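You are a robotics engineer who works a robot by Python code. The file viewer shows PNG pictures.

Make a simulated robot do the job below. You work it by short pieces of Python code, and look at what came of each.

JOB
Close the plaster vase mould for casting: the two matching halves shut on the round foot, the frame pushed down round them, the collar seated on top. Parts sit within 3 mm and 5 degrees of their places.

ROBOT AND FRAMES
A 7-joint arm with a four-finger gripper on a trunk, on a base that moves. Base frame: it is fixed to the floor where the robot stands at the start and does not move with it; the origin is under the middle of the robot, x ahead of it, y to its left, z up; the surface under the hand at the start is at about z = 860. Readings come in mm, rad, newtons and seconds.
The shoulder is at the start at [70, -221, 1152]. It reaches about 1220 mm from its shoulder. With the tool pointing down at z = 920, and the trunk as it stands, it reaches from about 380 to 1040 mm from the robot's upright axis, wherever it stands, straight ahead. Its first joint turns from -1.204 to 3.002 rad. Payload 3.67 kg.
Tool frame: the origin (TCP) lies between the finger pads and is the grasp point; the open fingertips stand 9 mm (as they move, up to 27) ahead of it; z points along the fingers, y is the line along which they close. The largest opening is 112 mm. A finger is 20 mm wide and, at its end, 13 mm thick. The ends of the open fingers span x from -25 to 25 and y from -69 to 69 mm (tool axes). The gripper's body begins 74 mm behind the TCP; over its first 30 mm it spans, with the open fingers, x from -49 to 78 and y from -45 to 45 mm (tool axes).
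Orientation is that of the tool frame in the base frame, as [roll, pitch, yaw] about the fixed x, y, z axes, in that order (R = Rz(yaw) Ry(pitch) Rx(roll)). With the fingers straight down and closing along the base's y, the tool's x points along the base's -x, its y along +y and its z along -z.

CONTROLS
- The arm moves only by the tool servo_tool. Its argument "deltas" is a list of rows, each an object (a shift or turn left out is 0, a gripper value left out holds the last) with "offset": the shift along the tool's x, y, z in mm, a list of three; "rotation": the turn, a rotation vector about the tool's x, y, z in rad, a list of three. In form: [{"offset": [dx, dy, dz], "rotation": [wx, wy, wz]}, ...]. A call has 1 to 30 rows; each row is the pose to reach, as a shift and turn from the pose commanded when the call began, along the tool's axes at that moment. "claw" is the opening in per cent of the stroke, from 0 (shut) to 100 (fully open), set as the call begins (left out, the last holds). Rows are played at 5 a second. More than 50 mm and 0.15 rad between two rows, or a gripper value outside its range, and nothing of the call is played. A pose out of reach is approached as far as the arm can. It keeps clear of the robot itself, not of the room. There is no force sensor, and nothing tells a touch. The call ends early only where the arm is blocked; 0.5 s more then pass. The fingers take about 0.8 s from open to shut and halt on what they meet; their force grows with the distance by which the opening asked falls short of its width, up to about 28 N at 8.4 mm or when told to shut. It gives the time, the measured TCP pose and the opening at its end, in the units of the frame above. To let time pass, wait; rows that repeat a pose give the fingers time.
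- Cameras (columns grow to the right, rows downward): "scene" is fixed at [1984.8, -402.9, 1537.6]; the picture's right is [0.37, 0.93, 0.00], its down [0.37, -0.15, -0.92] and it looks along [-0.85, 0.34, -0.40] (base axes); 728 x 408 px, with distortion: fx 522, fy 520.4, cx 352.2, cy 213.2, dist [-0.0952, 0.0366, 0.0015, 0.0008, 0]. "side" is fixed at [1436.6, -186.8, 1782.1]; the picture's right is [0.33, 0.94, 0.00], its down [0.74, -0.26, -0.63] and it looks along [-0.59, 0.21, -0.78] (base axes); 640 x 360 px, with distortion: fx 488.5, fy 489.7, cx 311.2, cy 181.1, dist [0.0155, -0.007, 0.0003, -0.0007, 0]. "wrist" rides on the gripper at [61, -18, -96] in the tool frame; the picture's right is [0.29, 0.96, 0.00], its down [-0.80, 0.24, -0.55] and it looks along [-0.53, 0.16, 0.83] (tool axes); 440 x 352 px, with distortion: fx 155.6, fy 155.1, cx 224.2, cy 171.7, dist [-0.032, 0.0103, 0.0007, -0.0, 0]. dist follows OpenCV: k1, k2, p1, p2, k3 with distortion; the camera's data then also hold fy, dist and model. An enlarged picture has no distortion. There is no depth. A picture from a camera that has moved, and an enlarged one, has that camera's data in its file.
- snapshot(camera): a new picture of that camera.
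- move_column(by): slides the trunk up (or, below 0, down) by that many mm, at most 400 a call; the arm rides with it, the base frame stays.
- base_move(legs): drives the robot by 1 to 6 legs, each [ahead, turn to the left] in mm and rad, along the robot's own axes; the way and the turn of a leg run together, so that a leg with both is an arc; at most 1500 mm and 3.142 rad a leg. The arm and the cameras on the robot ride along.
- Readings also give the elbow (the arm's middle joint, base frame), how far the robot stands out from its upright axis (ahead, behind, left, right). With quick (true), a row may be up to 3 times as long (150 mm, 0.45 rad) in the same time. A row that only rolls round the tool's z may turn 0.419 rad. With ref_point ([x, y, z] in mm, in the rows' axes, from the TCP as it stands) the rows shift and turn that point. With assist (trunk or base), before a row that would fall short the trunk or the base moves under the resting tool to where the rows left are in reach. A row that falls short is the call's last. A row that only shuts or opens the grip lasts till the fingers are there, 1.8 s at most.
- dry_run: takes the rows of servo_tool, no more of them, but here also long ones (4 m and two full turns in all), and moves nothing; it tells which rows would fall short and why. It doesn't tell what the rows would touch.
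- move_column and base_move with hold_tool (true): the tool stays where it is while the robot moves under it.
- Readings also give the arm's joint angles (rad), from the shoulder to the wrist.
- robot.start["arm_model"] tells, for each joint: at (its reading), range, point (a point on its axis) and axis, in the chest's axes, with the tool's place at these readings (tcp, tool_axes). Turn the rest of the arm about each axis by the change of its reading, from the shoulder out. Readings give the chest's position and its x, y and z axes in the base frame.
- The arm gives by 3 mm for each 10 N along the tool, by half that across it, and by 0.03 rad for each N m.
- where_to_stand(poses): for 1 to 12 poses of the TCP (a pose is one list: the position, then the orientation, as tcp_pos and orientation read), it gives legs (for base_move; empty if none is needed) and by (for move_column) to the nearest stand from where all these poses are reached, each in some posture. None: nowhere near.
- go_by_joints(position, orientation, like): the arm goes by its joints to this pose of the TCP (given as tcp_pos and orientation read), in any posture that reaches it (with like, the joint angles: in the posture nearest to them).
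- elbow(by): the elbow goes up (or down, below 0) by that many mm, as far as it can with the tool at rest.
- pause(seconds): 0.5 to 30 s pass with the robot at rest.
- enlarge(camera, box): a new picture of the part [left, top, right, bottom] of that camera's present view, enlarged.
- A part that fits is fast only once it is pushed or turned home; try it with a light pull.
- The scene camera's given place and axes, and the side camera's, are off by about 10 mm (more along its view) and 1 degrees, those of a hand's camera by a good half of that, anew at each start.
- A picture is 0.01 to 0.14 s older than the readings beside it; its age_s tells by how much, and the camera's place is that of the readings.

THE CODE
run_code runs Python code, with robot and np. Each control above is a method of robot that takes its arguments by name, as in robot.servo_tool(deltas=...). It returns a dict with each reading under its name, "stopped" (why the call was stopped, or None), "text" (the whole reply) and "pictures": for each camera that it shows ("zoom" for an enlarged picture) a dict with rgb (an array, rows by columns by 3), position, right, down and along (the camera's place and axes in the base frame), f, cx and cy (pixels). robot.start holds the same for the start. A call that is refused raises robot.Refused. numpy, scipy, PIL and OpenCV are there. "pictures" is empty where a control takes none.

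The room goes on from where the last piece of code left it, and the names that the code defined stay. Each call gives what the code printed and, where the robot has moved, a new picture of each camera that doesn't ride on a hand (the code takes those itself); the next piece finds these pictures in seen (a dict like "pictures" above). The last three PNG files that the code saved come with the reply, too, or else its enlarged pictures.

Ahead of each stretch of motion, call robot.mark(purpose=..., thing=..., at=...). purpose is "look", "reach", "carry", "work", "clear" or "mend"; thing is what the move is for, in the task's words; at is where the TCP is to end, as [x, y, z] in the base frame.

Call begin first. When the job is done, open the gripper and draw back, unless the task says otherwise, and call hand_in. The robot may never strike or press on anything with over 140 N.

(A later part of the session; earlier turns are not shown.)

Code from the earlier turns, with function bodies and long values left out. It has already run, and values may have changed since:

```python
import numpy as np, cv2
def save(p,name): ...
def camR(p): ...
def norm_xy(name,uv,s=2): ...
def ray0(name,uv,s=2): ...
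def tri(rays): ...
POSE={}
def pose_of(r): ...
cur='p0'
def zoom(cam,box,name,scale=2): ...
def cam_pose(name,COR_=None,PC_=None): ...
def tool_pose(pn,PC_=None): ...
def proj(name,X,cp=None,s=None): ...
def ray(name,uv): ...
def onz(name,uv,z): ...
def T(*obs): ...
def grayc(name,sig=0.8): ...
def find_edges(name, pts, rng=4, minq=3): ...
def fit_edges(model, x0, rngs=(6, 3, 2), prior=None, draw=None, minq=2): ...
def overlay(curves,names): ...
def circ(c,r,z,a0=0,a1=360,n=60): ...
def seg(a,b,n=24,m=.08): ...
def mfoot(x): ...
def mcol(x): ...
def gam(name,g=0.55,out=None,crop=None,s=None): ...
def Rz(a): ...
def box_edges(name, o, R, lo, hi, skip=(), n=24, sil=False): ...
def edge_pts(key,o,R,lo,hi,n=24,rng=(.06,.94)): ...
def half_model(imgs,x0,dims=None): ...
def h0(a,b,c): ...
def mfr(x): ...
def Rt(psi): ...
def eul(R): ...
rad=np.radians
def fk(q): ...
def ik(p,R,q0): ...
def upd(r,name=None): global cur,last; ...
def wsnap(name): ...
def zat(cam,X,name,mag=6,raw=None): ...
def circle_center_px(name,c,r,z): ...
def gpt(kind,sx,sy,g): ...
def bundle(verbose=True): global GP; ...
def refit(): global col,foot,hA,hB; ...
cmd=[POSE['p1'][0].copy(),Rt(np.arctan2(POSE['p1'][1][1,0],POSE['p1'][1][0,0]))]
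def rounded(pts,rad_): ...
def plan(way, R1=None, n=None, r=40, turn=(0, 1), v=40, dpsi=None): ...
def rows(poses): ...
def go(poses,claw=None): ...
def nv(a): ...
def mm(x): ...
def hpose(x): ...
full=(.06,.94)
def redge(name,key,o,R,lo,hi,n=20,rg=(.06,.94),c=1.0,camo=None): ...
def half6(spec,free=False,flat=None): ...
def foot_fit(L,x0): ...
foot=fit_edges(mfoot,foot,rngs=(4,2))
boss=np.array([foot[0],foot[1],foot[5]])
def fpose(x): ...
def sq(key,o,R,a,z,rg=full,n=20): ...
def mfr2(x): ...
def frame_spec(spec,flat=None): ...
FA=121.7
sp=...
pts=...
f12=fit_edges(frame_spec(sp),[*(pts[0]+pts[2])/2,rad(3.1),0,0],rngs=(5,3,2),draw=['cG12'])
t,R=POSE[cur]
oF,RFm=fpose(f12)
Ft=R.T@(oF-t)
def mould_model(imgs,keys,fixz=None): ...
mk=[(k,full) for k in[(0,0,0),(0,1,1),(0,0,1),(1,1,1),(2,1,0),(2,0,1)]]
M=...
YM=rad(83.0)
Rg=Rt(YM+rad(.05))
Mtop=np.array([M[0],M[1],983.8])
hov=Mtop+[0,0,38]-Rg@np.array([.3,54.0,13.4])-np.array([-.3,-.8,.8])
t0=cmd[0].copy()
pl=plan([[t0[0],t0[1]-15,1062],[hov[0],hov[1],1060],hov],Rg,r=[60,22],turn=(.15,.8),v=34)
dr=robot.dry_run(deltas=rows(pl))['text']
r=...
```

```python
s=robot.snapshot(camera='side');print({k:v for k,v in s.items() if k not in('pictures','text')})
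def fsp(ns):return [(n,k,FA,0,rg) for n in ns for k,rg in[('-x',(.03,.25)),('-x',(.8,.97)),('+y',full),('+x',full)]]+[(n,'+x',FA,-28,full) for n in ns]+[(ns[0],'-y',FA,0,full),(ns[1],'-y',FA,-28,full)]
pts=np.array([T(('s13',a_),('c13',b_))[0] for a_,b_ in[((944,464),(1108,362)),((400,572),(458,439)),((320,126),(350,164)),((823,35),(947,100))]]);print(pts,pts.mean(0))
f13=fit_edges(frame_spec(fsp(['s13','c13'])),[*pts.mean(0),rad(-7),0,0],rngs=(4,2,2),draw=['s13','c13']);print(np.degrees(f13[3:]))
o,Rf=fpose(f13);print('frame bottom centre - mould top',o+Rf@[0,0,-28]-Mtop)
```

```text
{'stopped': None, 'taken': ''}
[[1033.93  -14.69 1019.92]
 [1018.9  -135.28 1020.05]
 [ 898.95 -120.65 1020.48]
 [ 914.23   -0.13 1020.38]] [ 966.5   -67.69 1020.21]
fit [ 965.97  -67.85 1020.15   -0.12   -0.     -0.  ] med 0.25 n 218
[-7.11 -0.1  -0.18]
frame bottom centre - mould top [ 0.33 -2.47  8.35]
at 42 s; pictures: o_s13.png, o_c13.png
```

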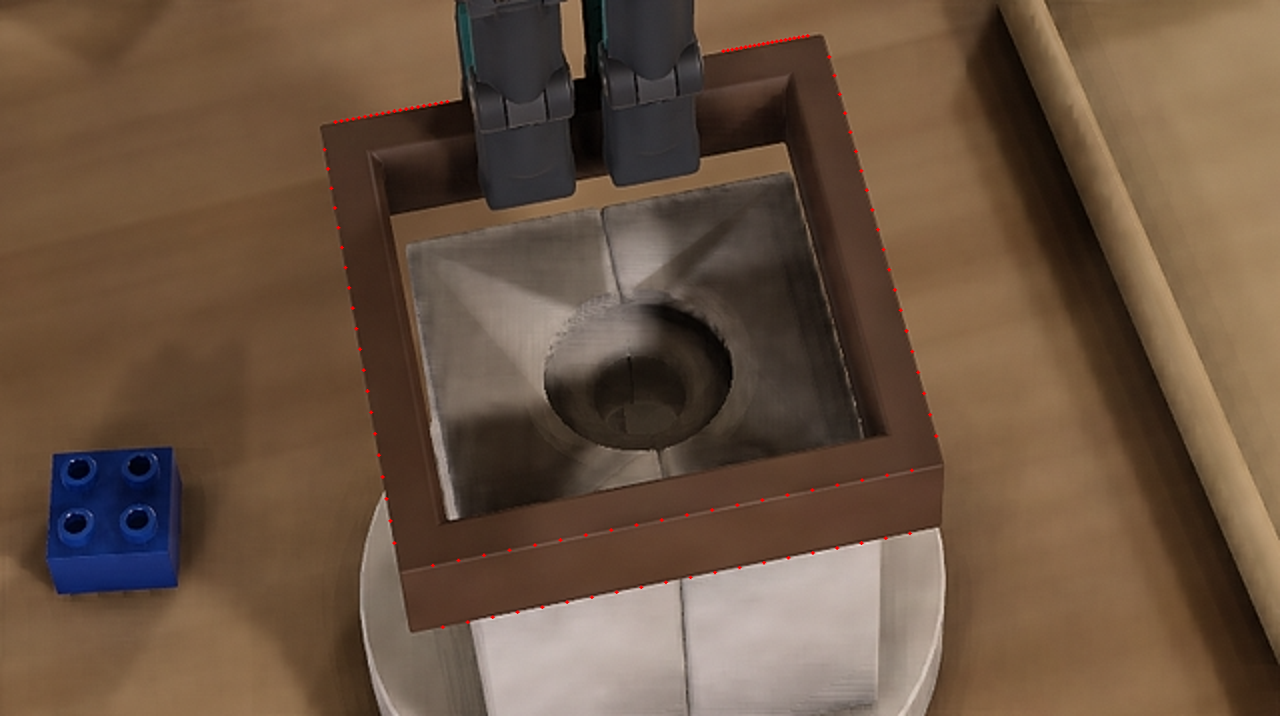

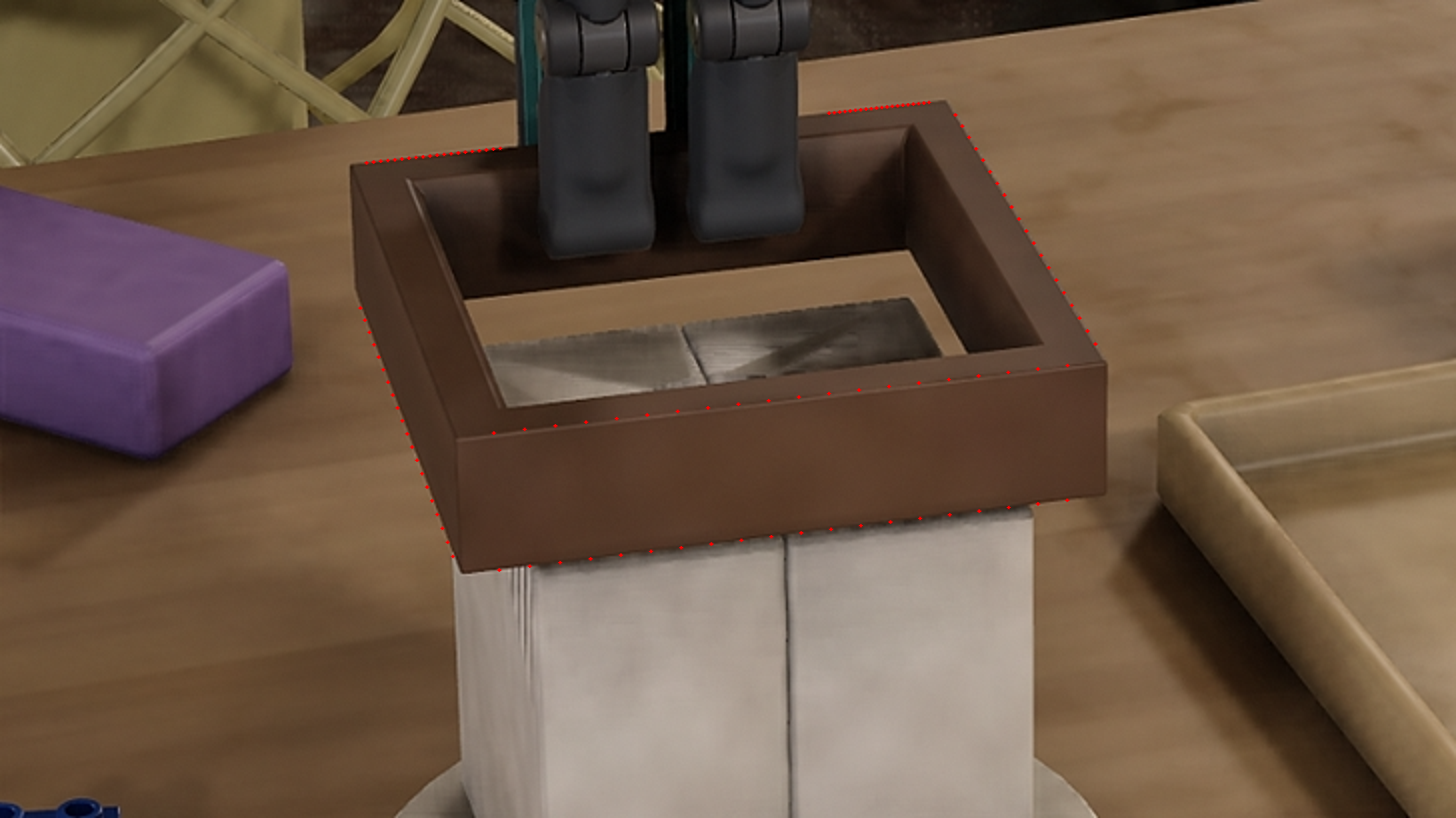

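```python
t0=cmd[0].copy()
robot.mark(purpose='carry',thing='frame',at=[912.4,-59.9,1014.])
r=go(plan([t0+[-.3,1.7,-7.8]],Rz(rad(.1))@cmd[1],n=3))
zat('side',Mtop+[0,0,5],'s14',4);zat('scene',Mtop+[0,0,5],'c14',6);zoom('wrist',[155,60,405,260],'w14',3)
x0=f13.copy();x0[:3]+=POSE[cur][0]-POSE['p18'][0]
f14=fit_edges(frame_spec(fsp(['s14','c14'])),x0,rngs=(6,3,2));print(np.degrees(f14[3:]))
o,Rf=fpose(f14);print('frame bottom centre - mould top',o+Rf@[0,0,-28]-Mtop)
```

```text
p19 tcp [ 912.1  -57.4 1025.3] psi 82.91 tilt(z axis xy, deg) [-0.04 -0.05] w 12.4 stopped None t 42.6
   q [2.693, 0.12, -0.833, 2.121, 0.407, -0.668, 1.309] chest [164.8, 64.0, 1151.8]
   rows 3 meas-cmd [ 0.01 -0.71 -1.3 ] [-0.05  0.04 -0.24]
fit [ 966.57  -65.17 1013.21   -0.12   -0.     -0.  ] med 0.29 n 230
[-7.09 -0.1  -0.16]
frame bottom centre - mould top [0.91 0.21 1.41]
at 43 s; pictures: scene, side, s14.png, c14.png, w14.png
```

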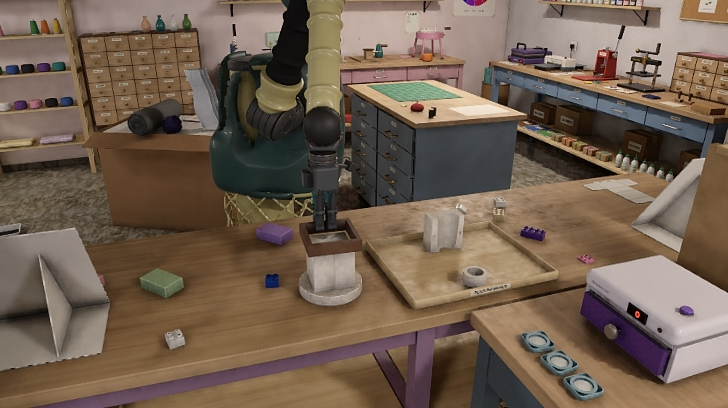

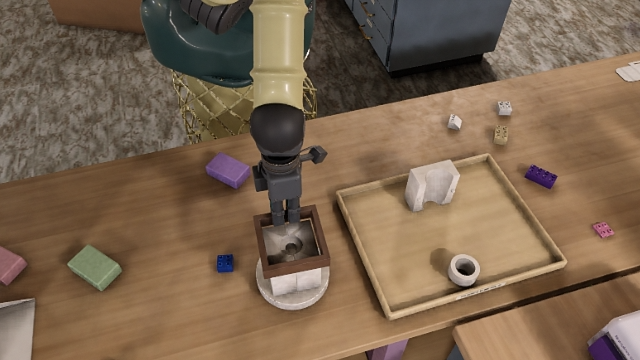

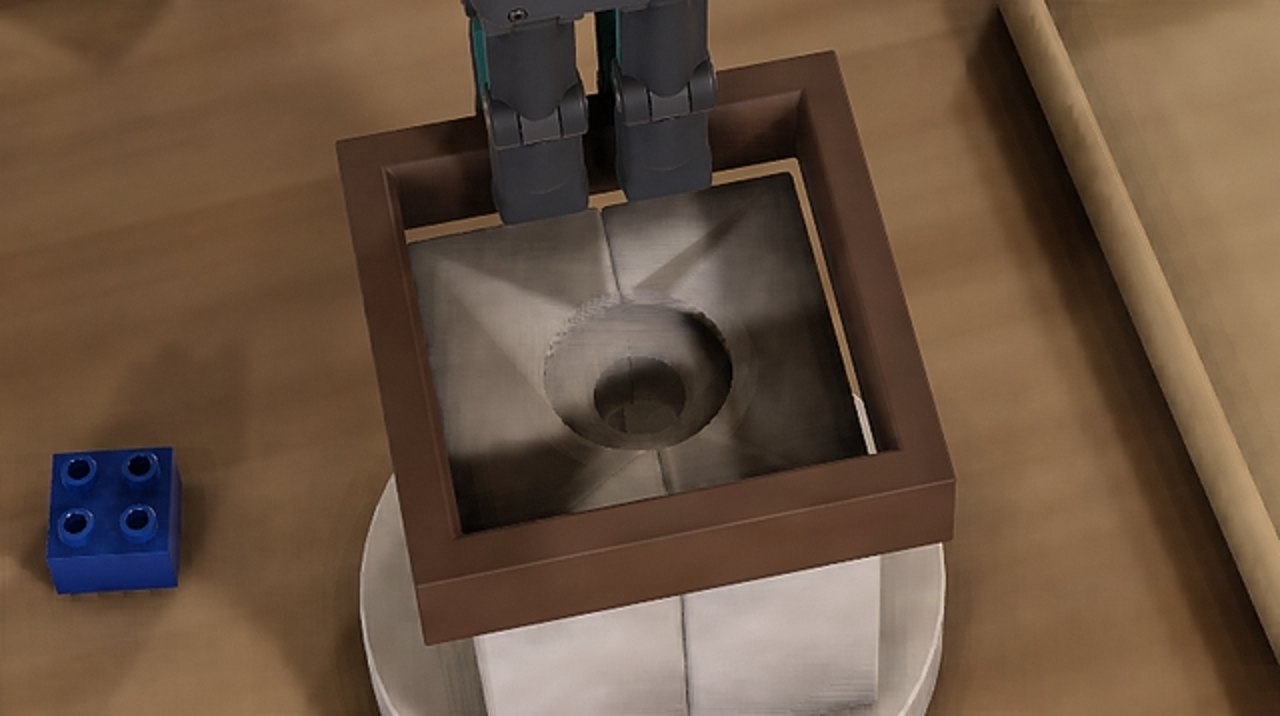

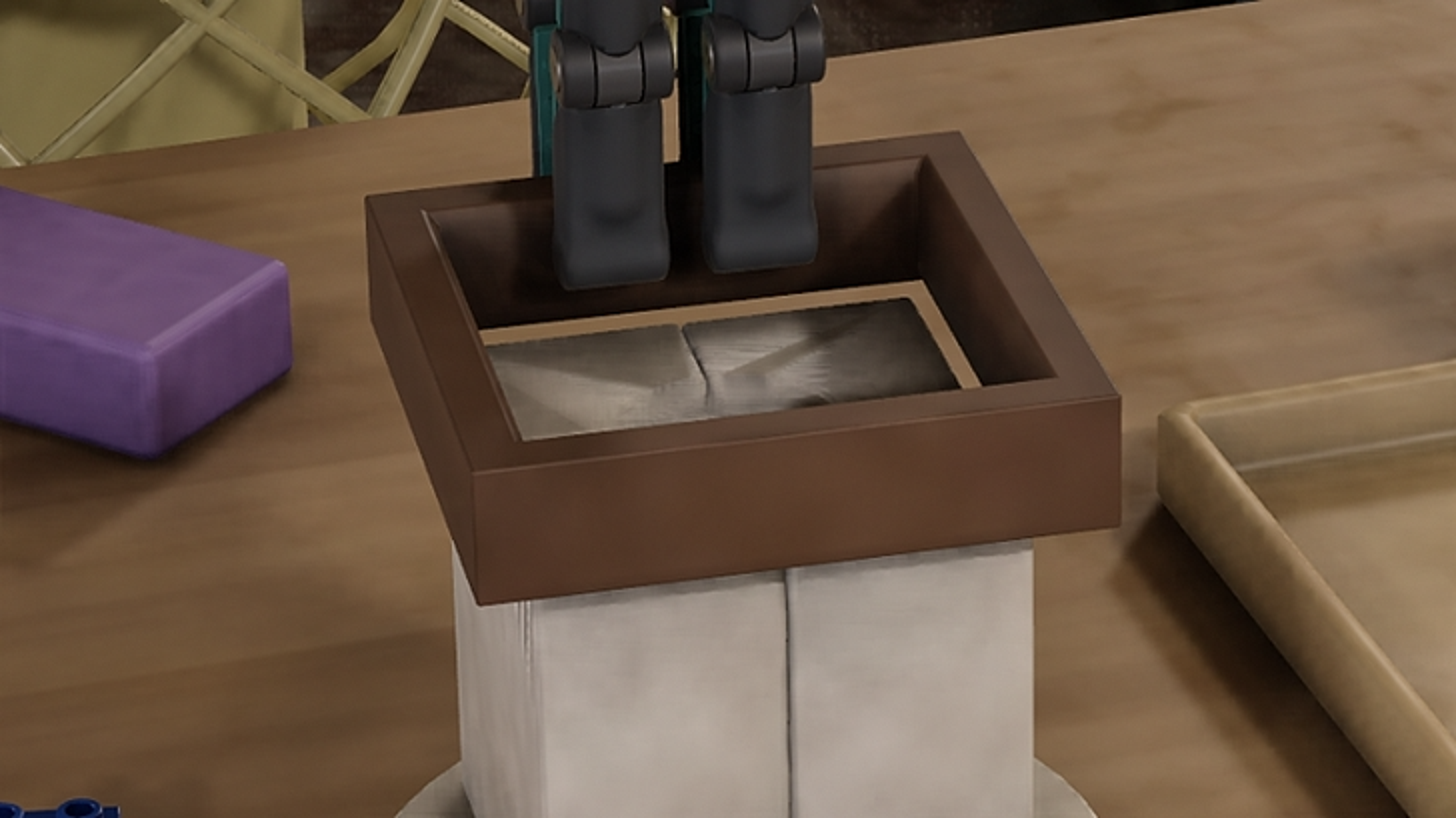

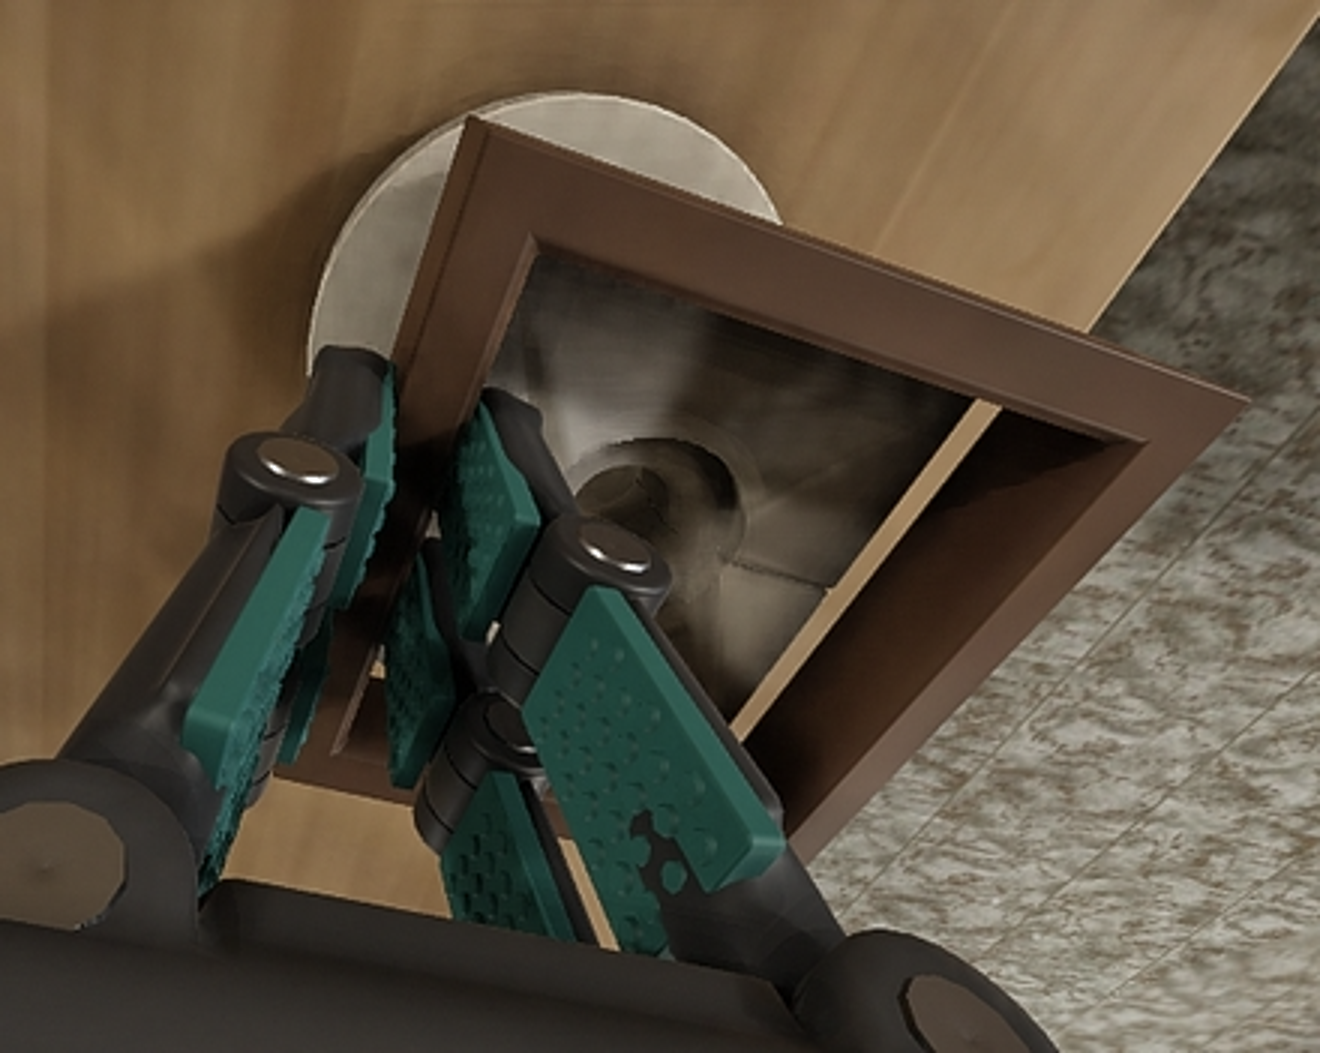

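```python
t0=cmd[0].copy()
robot.mark(purpose='work',thing='frame',at=[float(v) for v in t0+[-.9,-.1,-14.2]])
r=go(plan([t0+[-.9,-.1,-3],t0+[-.9,-.1,-14.2]],r=2,n=7))
zat('side',Mtop+[0,0,5],'s15',4);zat('scene',Mtop+[0,0,-5],'c15',6);zoom('wrist',[155,60,405,260],'w15',3)
x0=f14.copy();x0[:3]+=[-.9,-.1,-14.2]
f15=fit_edges(frame_spec(fsp(['s15','c15'])),x0,rngs=(8,3,2));print(np.degrees(f15[3:]))
o,Rf=fpose(f15);print('frame bottom centre - mould top',o+Rf@[0,0,-28]-Mtop)
```

```text
p20 tcp [ 911.6  -57.4 1013.8] psi 82.91 tilt(z axis xy, deg) [ 0.08 -0.07] w 12.4 stopped None t 44.2
   q [2.681, 0.136, -0.822, 2.128, 0.414, -0.641, 1.302] chest [164.7, 64.0, 1151.7]
   rows 7 meas-cmd [ 0.41 -0.61  1.4 ] [-0.07 -0.08 -0.24]
fit [966.05 -65.25 999.98  -0.12  -0.    -0.  ] med 0.26 n 231
[-7.13 -0.08 -0.18]
frame bottom centre - mould top [  0.41   0.14 -11.82]
at 44 s; pictures: scene, side, s15.png, c15.png, w15.png
```

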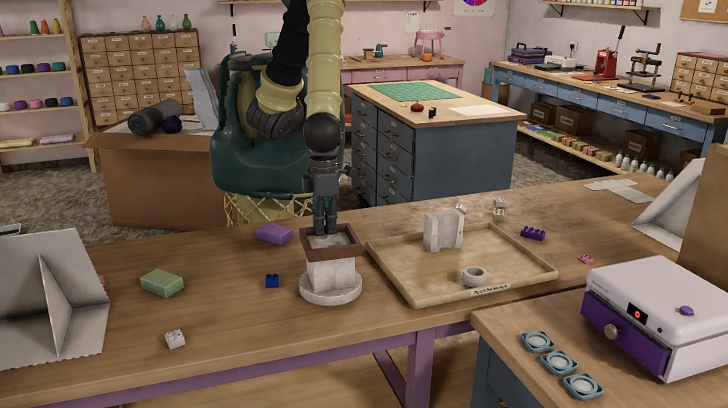

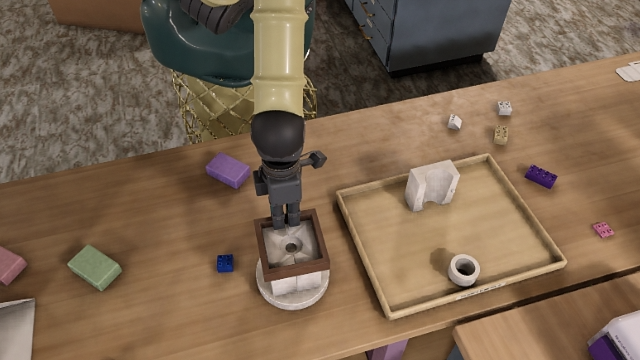

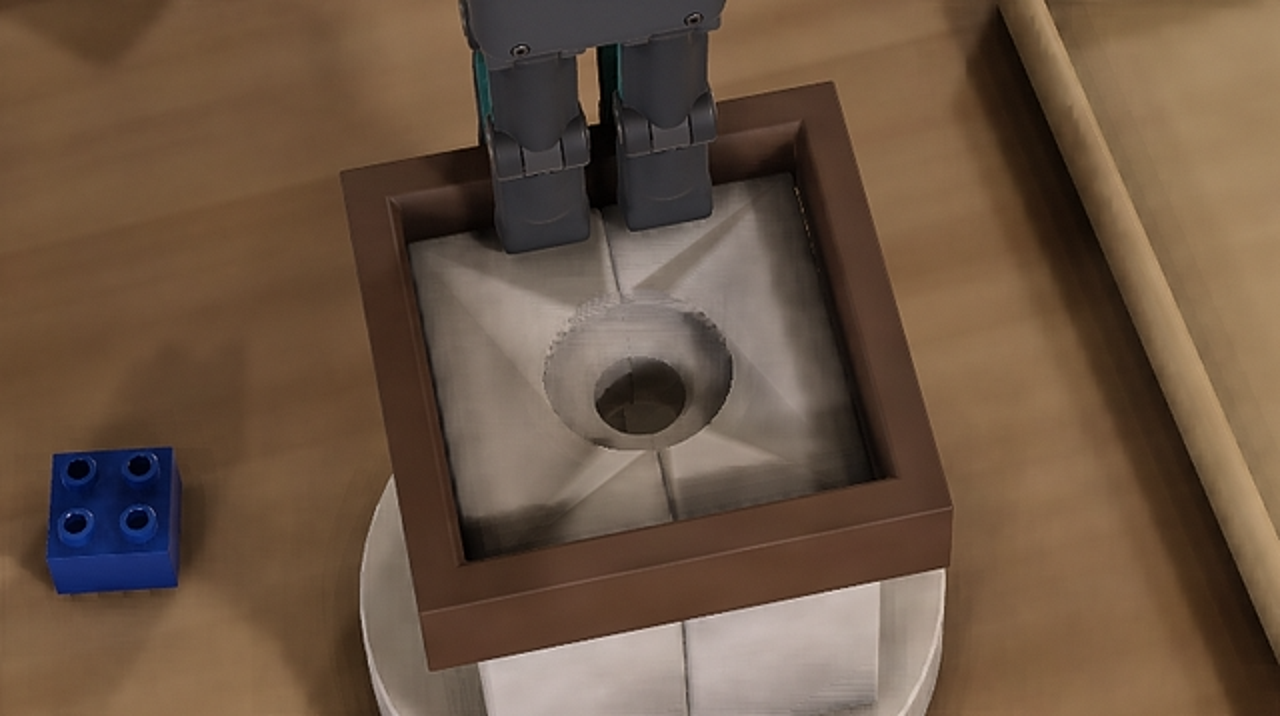

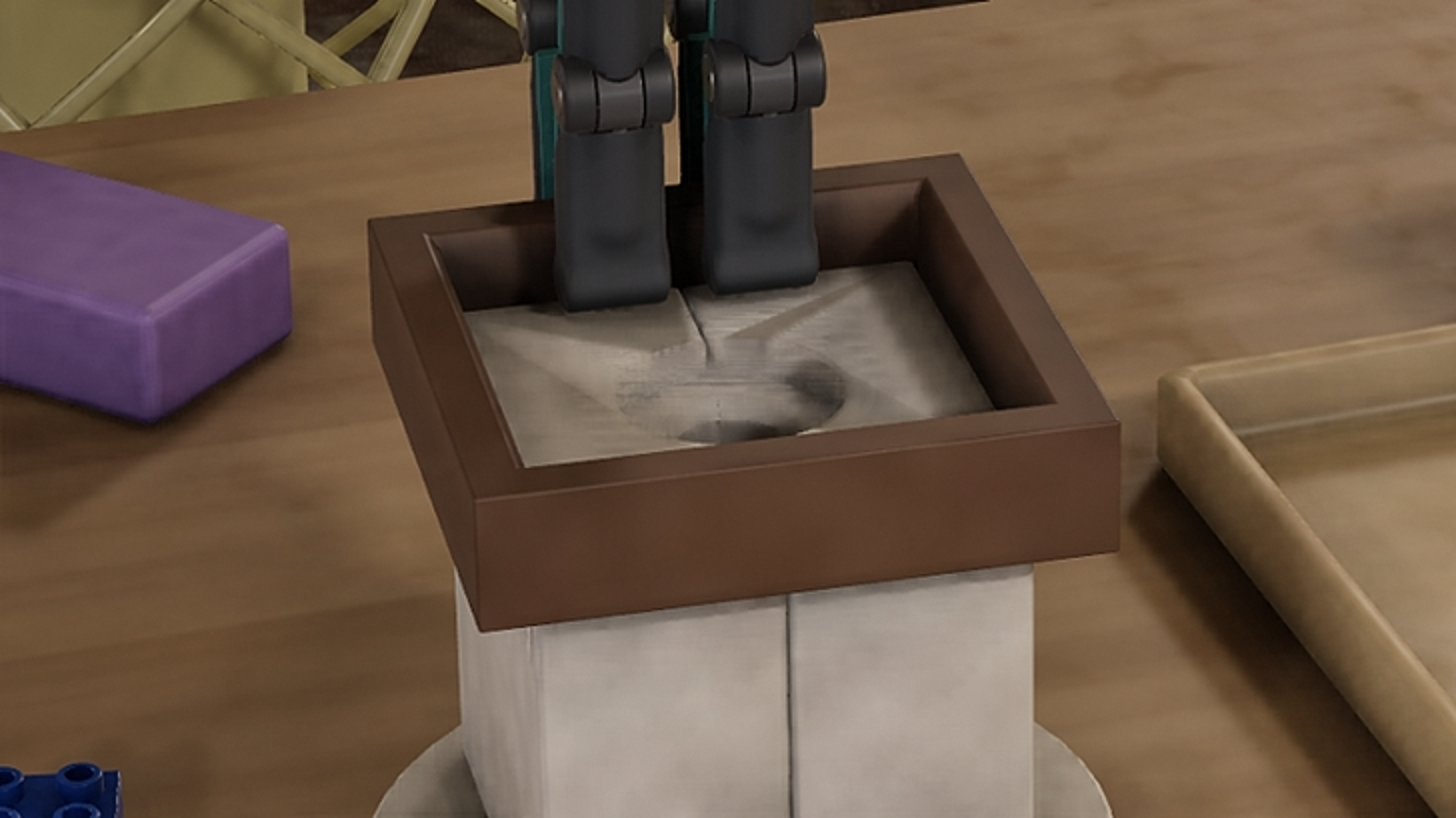

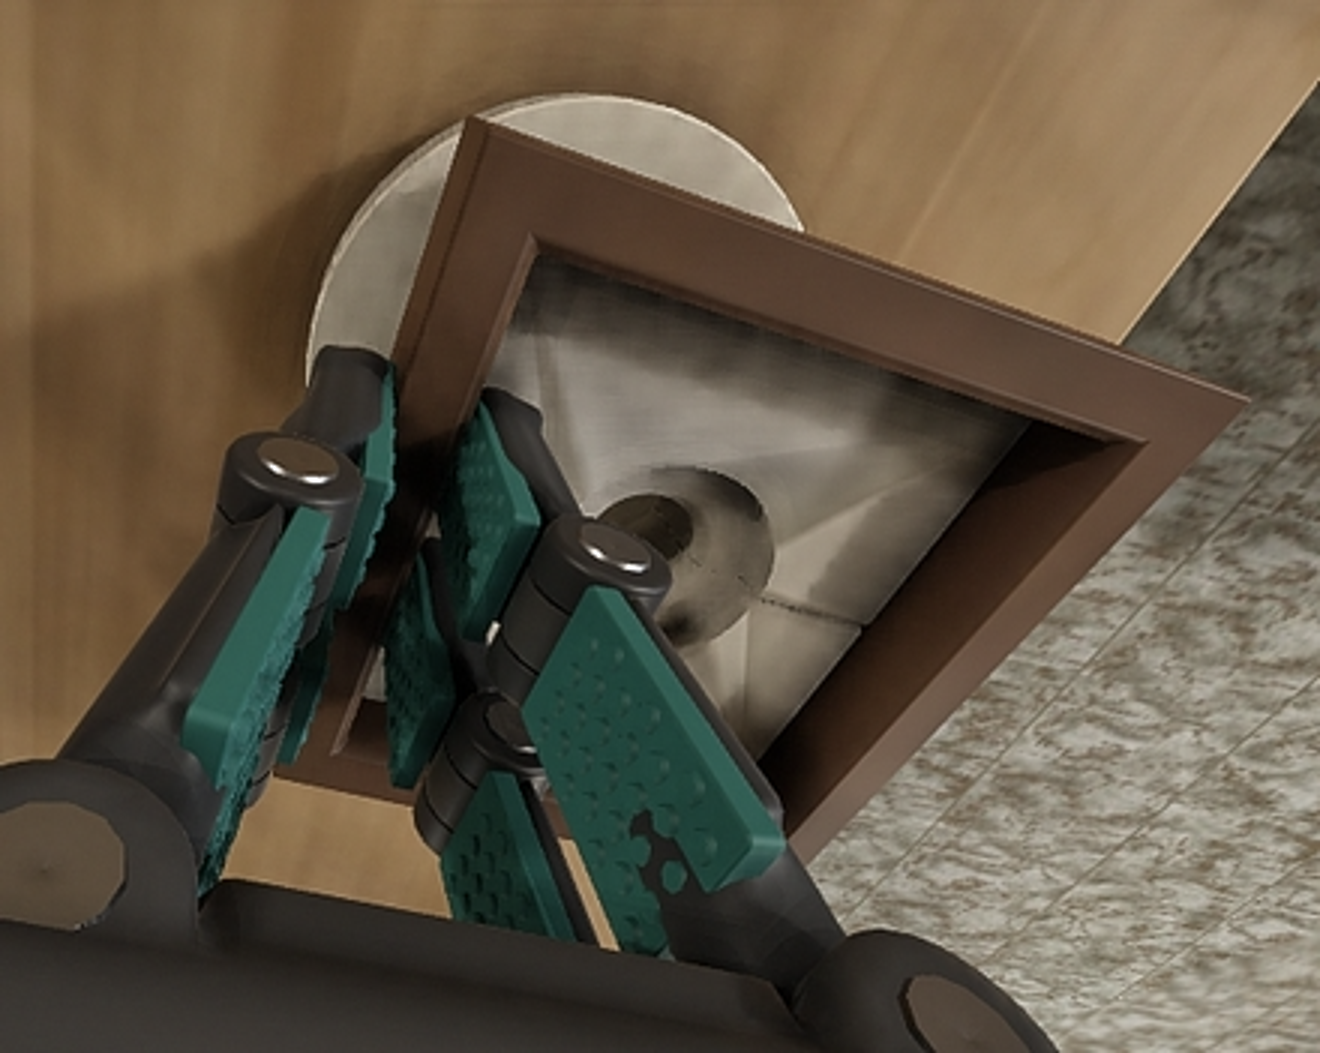

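```python
robot.mark(purpose='clear',thing='frame',at=[float(v) for v in cmd[0]])
r=go([(cmd[0],cmd[1])],claw=78)
zat('side',boss+[0,0,45],'s16',4);zat('scene',boss+[0,0,35],'c16',5.5);zoom('wrist',[155,60,405,260],'w16',3);
```

```text
p21 tcp [ 911.2  -57.3 1013.4] psi 82.91 tilt(z axis xy, deg) [-0.04 -0.05] w 87.2 stopped None t 45.2
   q [2.681, 0.138, -0.822, 2.128, 0.414, -0.641, 1.302] chest [164.7, 64.1, 1151.8]
   rows 1 meas-cmd [ 0.01 -0.51  1.  ] [-0.05  0.04 -0.24]
at 45 s; pictures: scene, side, s16.png, c16.png, w16.png
```

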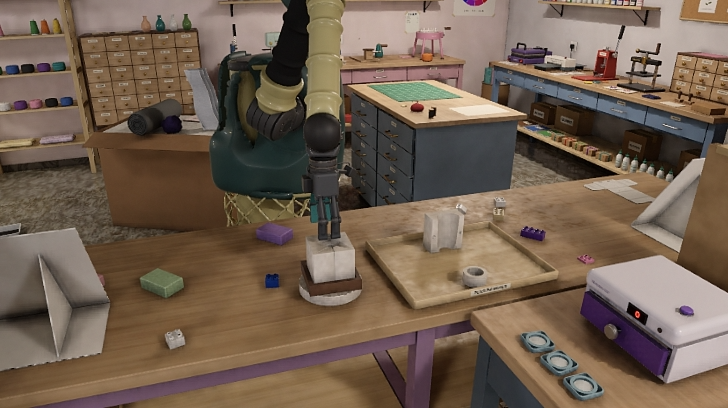

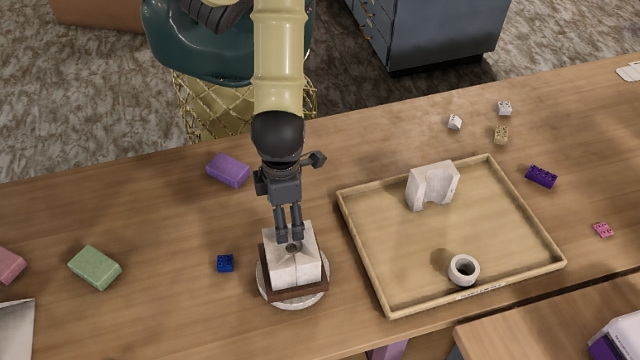

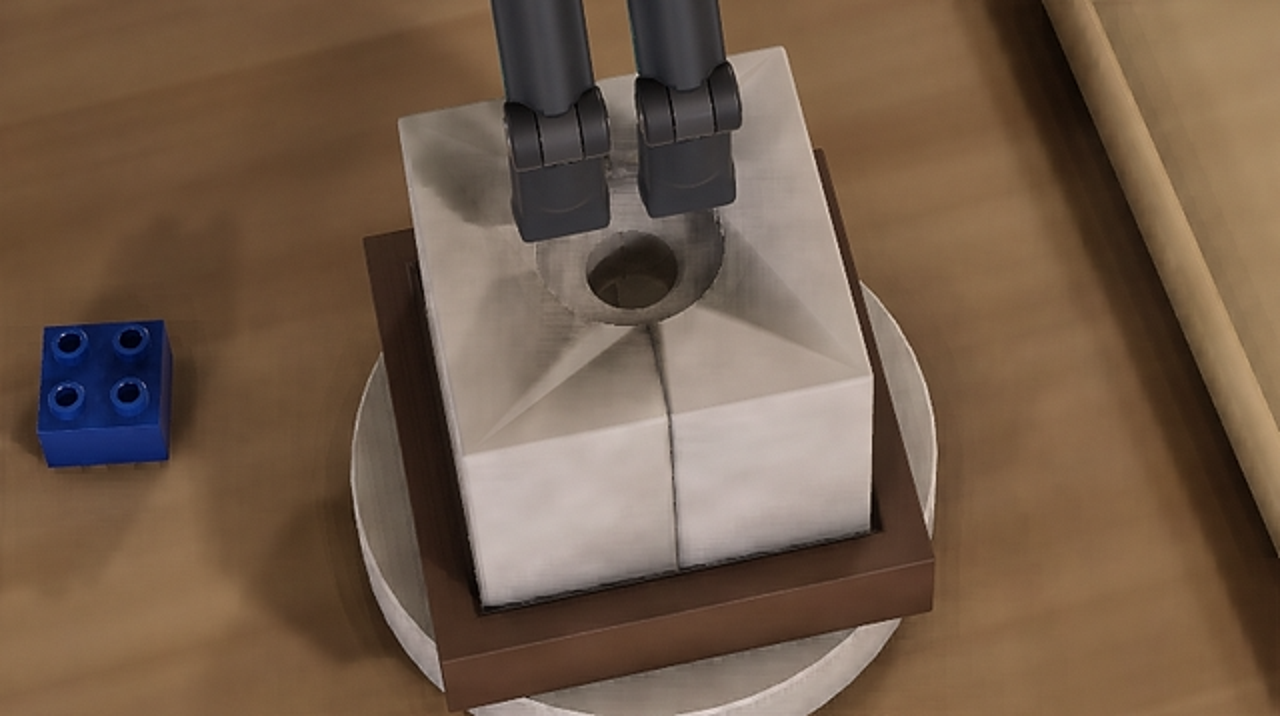

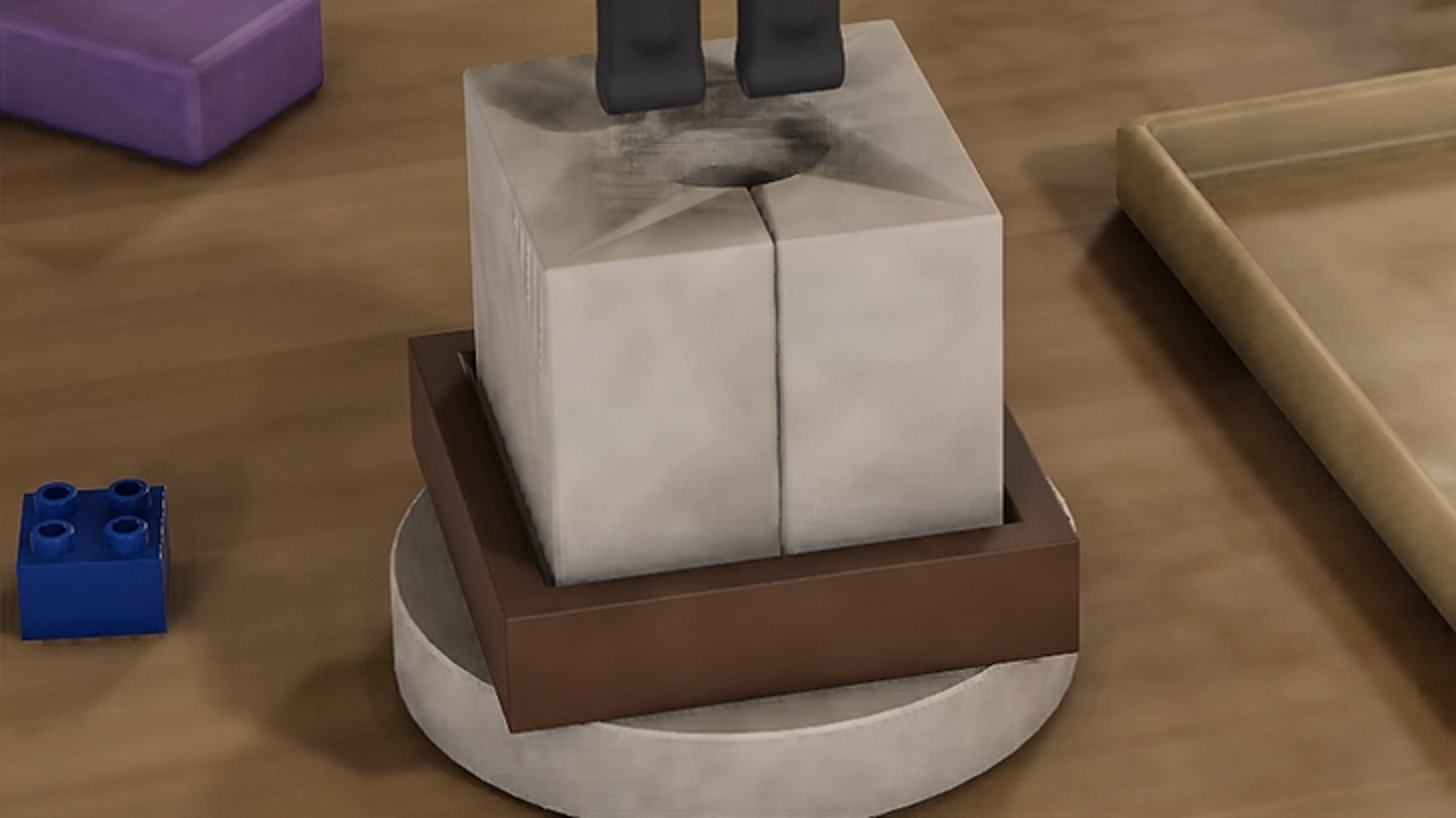

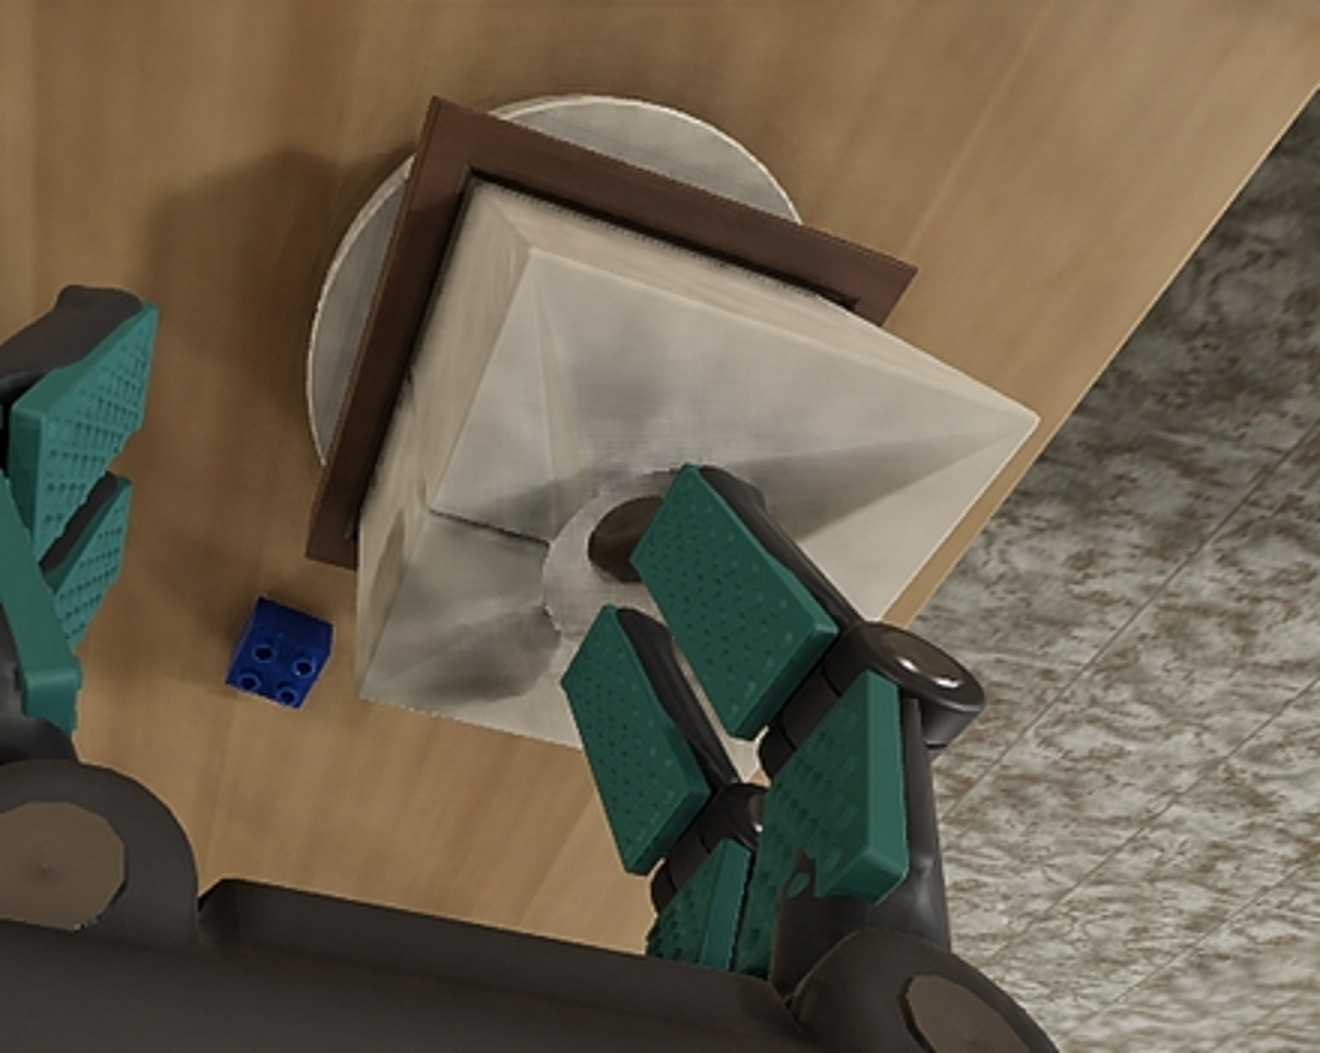

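```python
sp=[(n,k,FA,z,rg) for n in('s16','c16') for k,z,rg in[('+x',0,full),('+x',-28,full),('-x',0,(.01,.08))]]+[('s16','-y',FA,0,full),('s16','+y',FA,0,(.5,.95)),('c16','-y',FA,-28,full),('w16','-x',FA,-28,full),('w16','+y',FA,-28,full)]
f16=fit_edges(frame_spec(sp),[966,-65.3,911.7,rad(-7),0,0],rngs=(6,3,2));print(np.degrees(f16[3:]),'frame bottom above foot',f16[2]-28-foot[5])
zat('side',[1084,263,885],'sK',6);zat('scene',[1084,263,885],'cK',6)
def mcol2(ns):return lambda x:[c for n in ns for c in[(n,circ(x[:2],19.9,x[2])),(n,circ(x[:2],28.9,x[2],90,220,30))]]
k0=fit_edges(mcol2(['sK','cK']),[1083.7,263,898],rngs=(5,3,2))
gK=np.array([k0[0],k0[1],k0[2]-21+25.3]);tg=gK-[-.3,-1,.8];t0=cmd[0].copy();RK=Rt(rad(173))
pl=plan([[t0[0]+5,t0[1]+10,1050],[1010,120,1045],[tg[0],tg[1],985],[tg[0],tg[1],935]],RK,r=[22,60,35],turn=(.12,.9),v=36)
pl=pl[:-1]+[(np.array([tg[0],tg[1],z]),RK) for z in(933,925,917,910,905,tg[2])]
print(len(pl),np.array([p for p,_ in pl]));dr=robot.dry_run(deltas=rows(pl))['text'];print(dr)
if 'every row' in dr and abs(f16[2]-28-foot[5])<1.5:
    robot.mark(purpose='reach',thing='collar',at=[float(v) for v in gK])
    r=go(pl)
    zat('side',gK,'s17',5);zat('scene',gK+[0,0,10],'c17',6);zoom('wrist',[130,80,360,264],'w17',3)
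```

```text
fit [965.59 -65.35 911.65  -0.12   0.    -0.  ] med 0.25 n 217
[-6.98  0.15 -0.21] frame bottom above foot 0.006087895802920684
fit [1084.06  262.59  897.9 ] med 0.24 n 180
22 [[ 911.71  -55.76 1016.27]
 [ 913.25  -52.67 1027.89]
 [ 918.23  -43.33 1044.64]
 [ 931.55  -19.48 1049.18]
 [ 948.26   10.23 1048.29]
 [ 965.09   40.15 1047.39]
 [ 981.92   70.08 1046.48]
 [ 998.53  100.   1043.72]
 [1014.66  129.71 1037.7 ]
 [1030.13  158.93 1028.48]
 [1045.    187.59 1016.76]
 [1059.81  216.18 1004.81]
 [1074.3   244.16  991.92]
 [1082.66  260.3   970.91]
 [1084.35  263.56  951.16]
 [1084.36  263.59  939.04]
 [1084.36  263.59  933.  ]
 [1084.36  263.59  925.  ]
 [1084.36  263.59  917.  ]
 [1084.36  263.59  910.  ]
 [1084.36  263.59  905.  ]
 [1084.36  263.59  901.4 ]]
every row is in reach
p22 tcp [1085.2  262.4  901.6] psi 172.92 tilt(z axis xy, deg) [-0.05  0.1 ] w 87.2 stopped None t 50.1
   q [2.279, 0.265, -0.216, 1.499, 0.0, -0.752, 0.534] chest [165.9, 63.7, 1152.5]
   rows 22 meas-cmd [ 0.84 -1.19  0.2 ] [ 0.1   0.05 -0.08]
at 50 s; pictures: scene, side, s17.png, c17.png, w17.png
```

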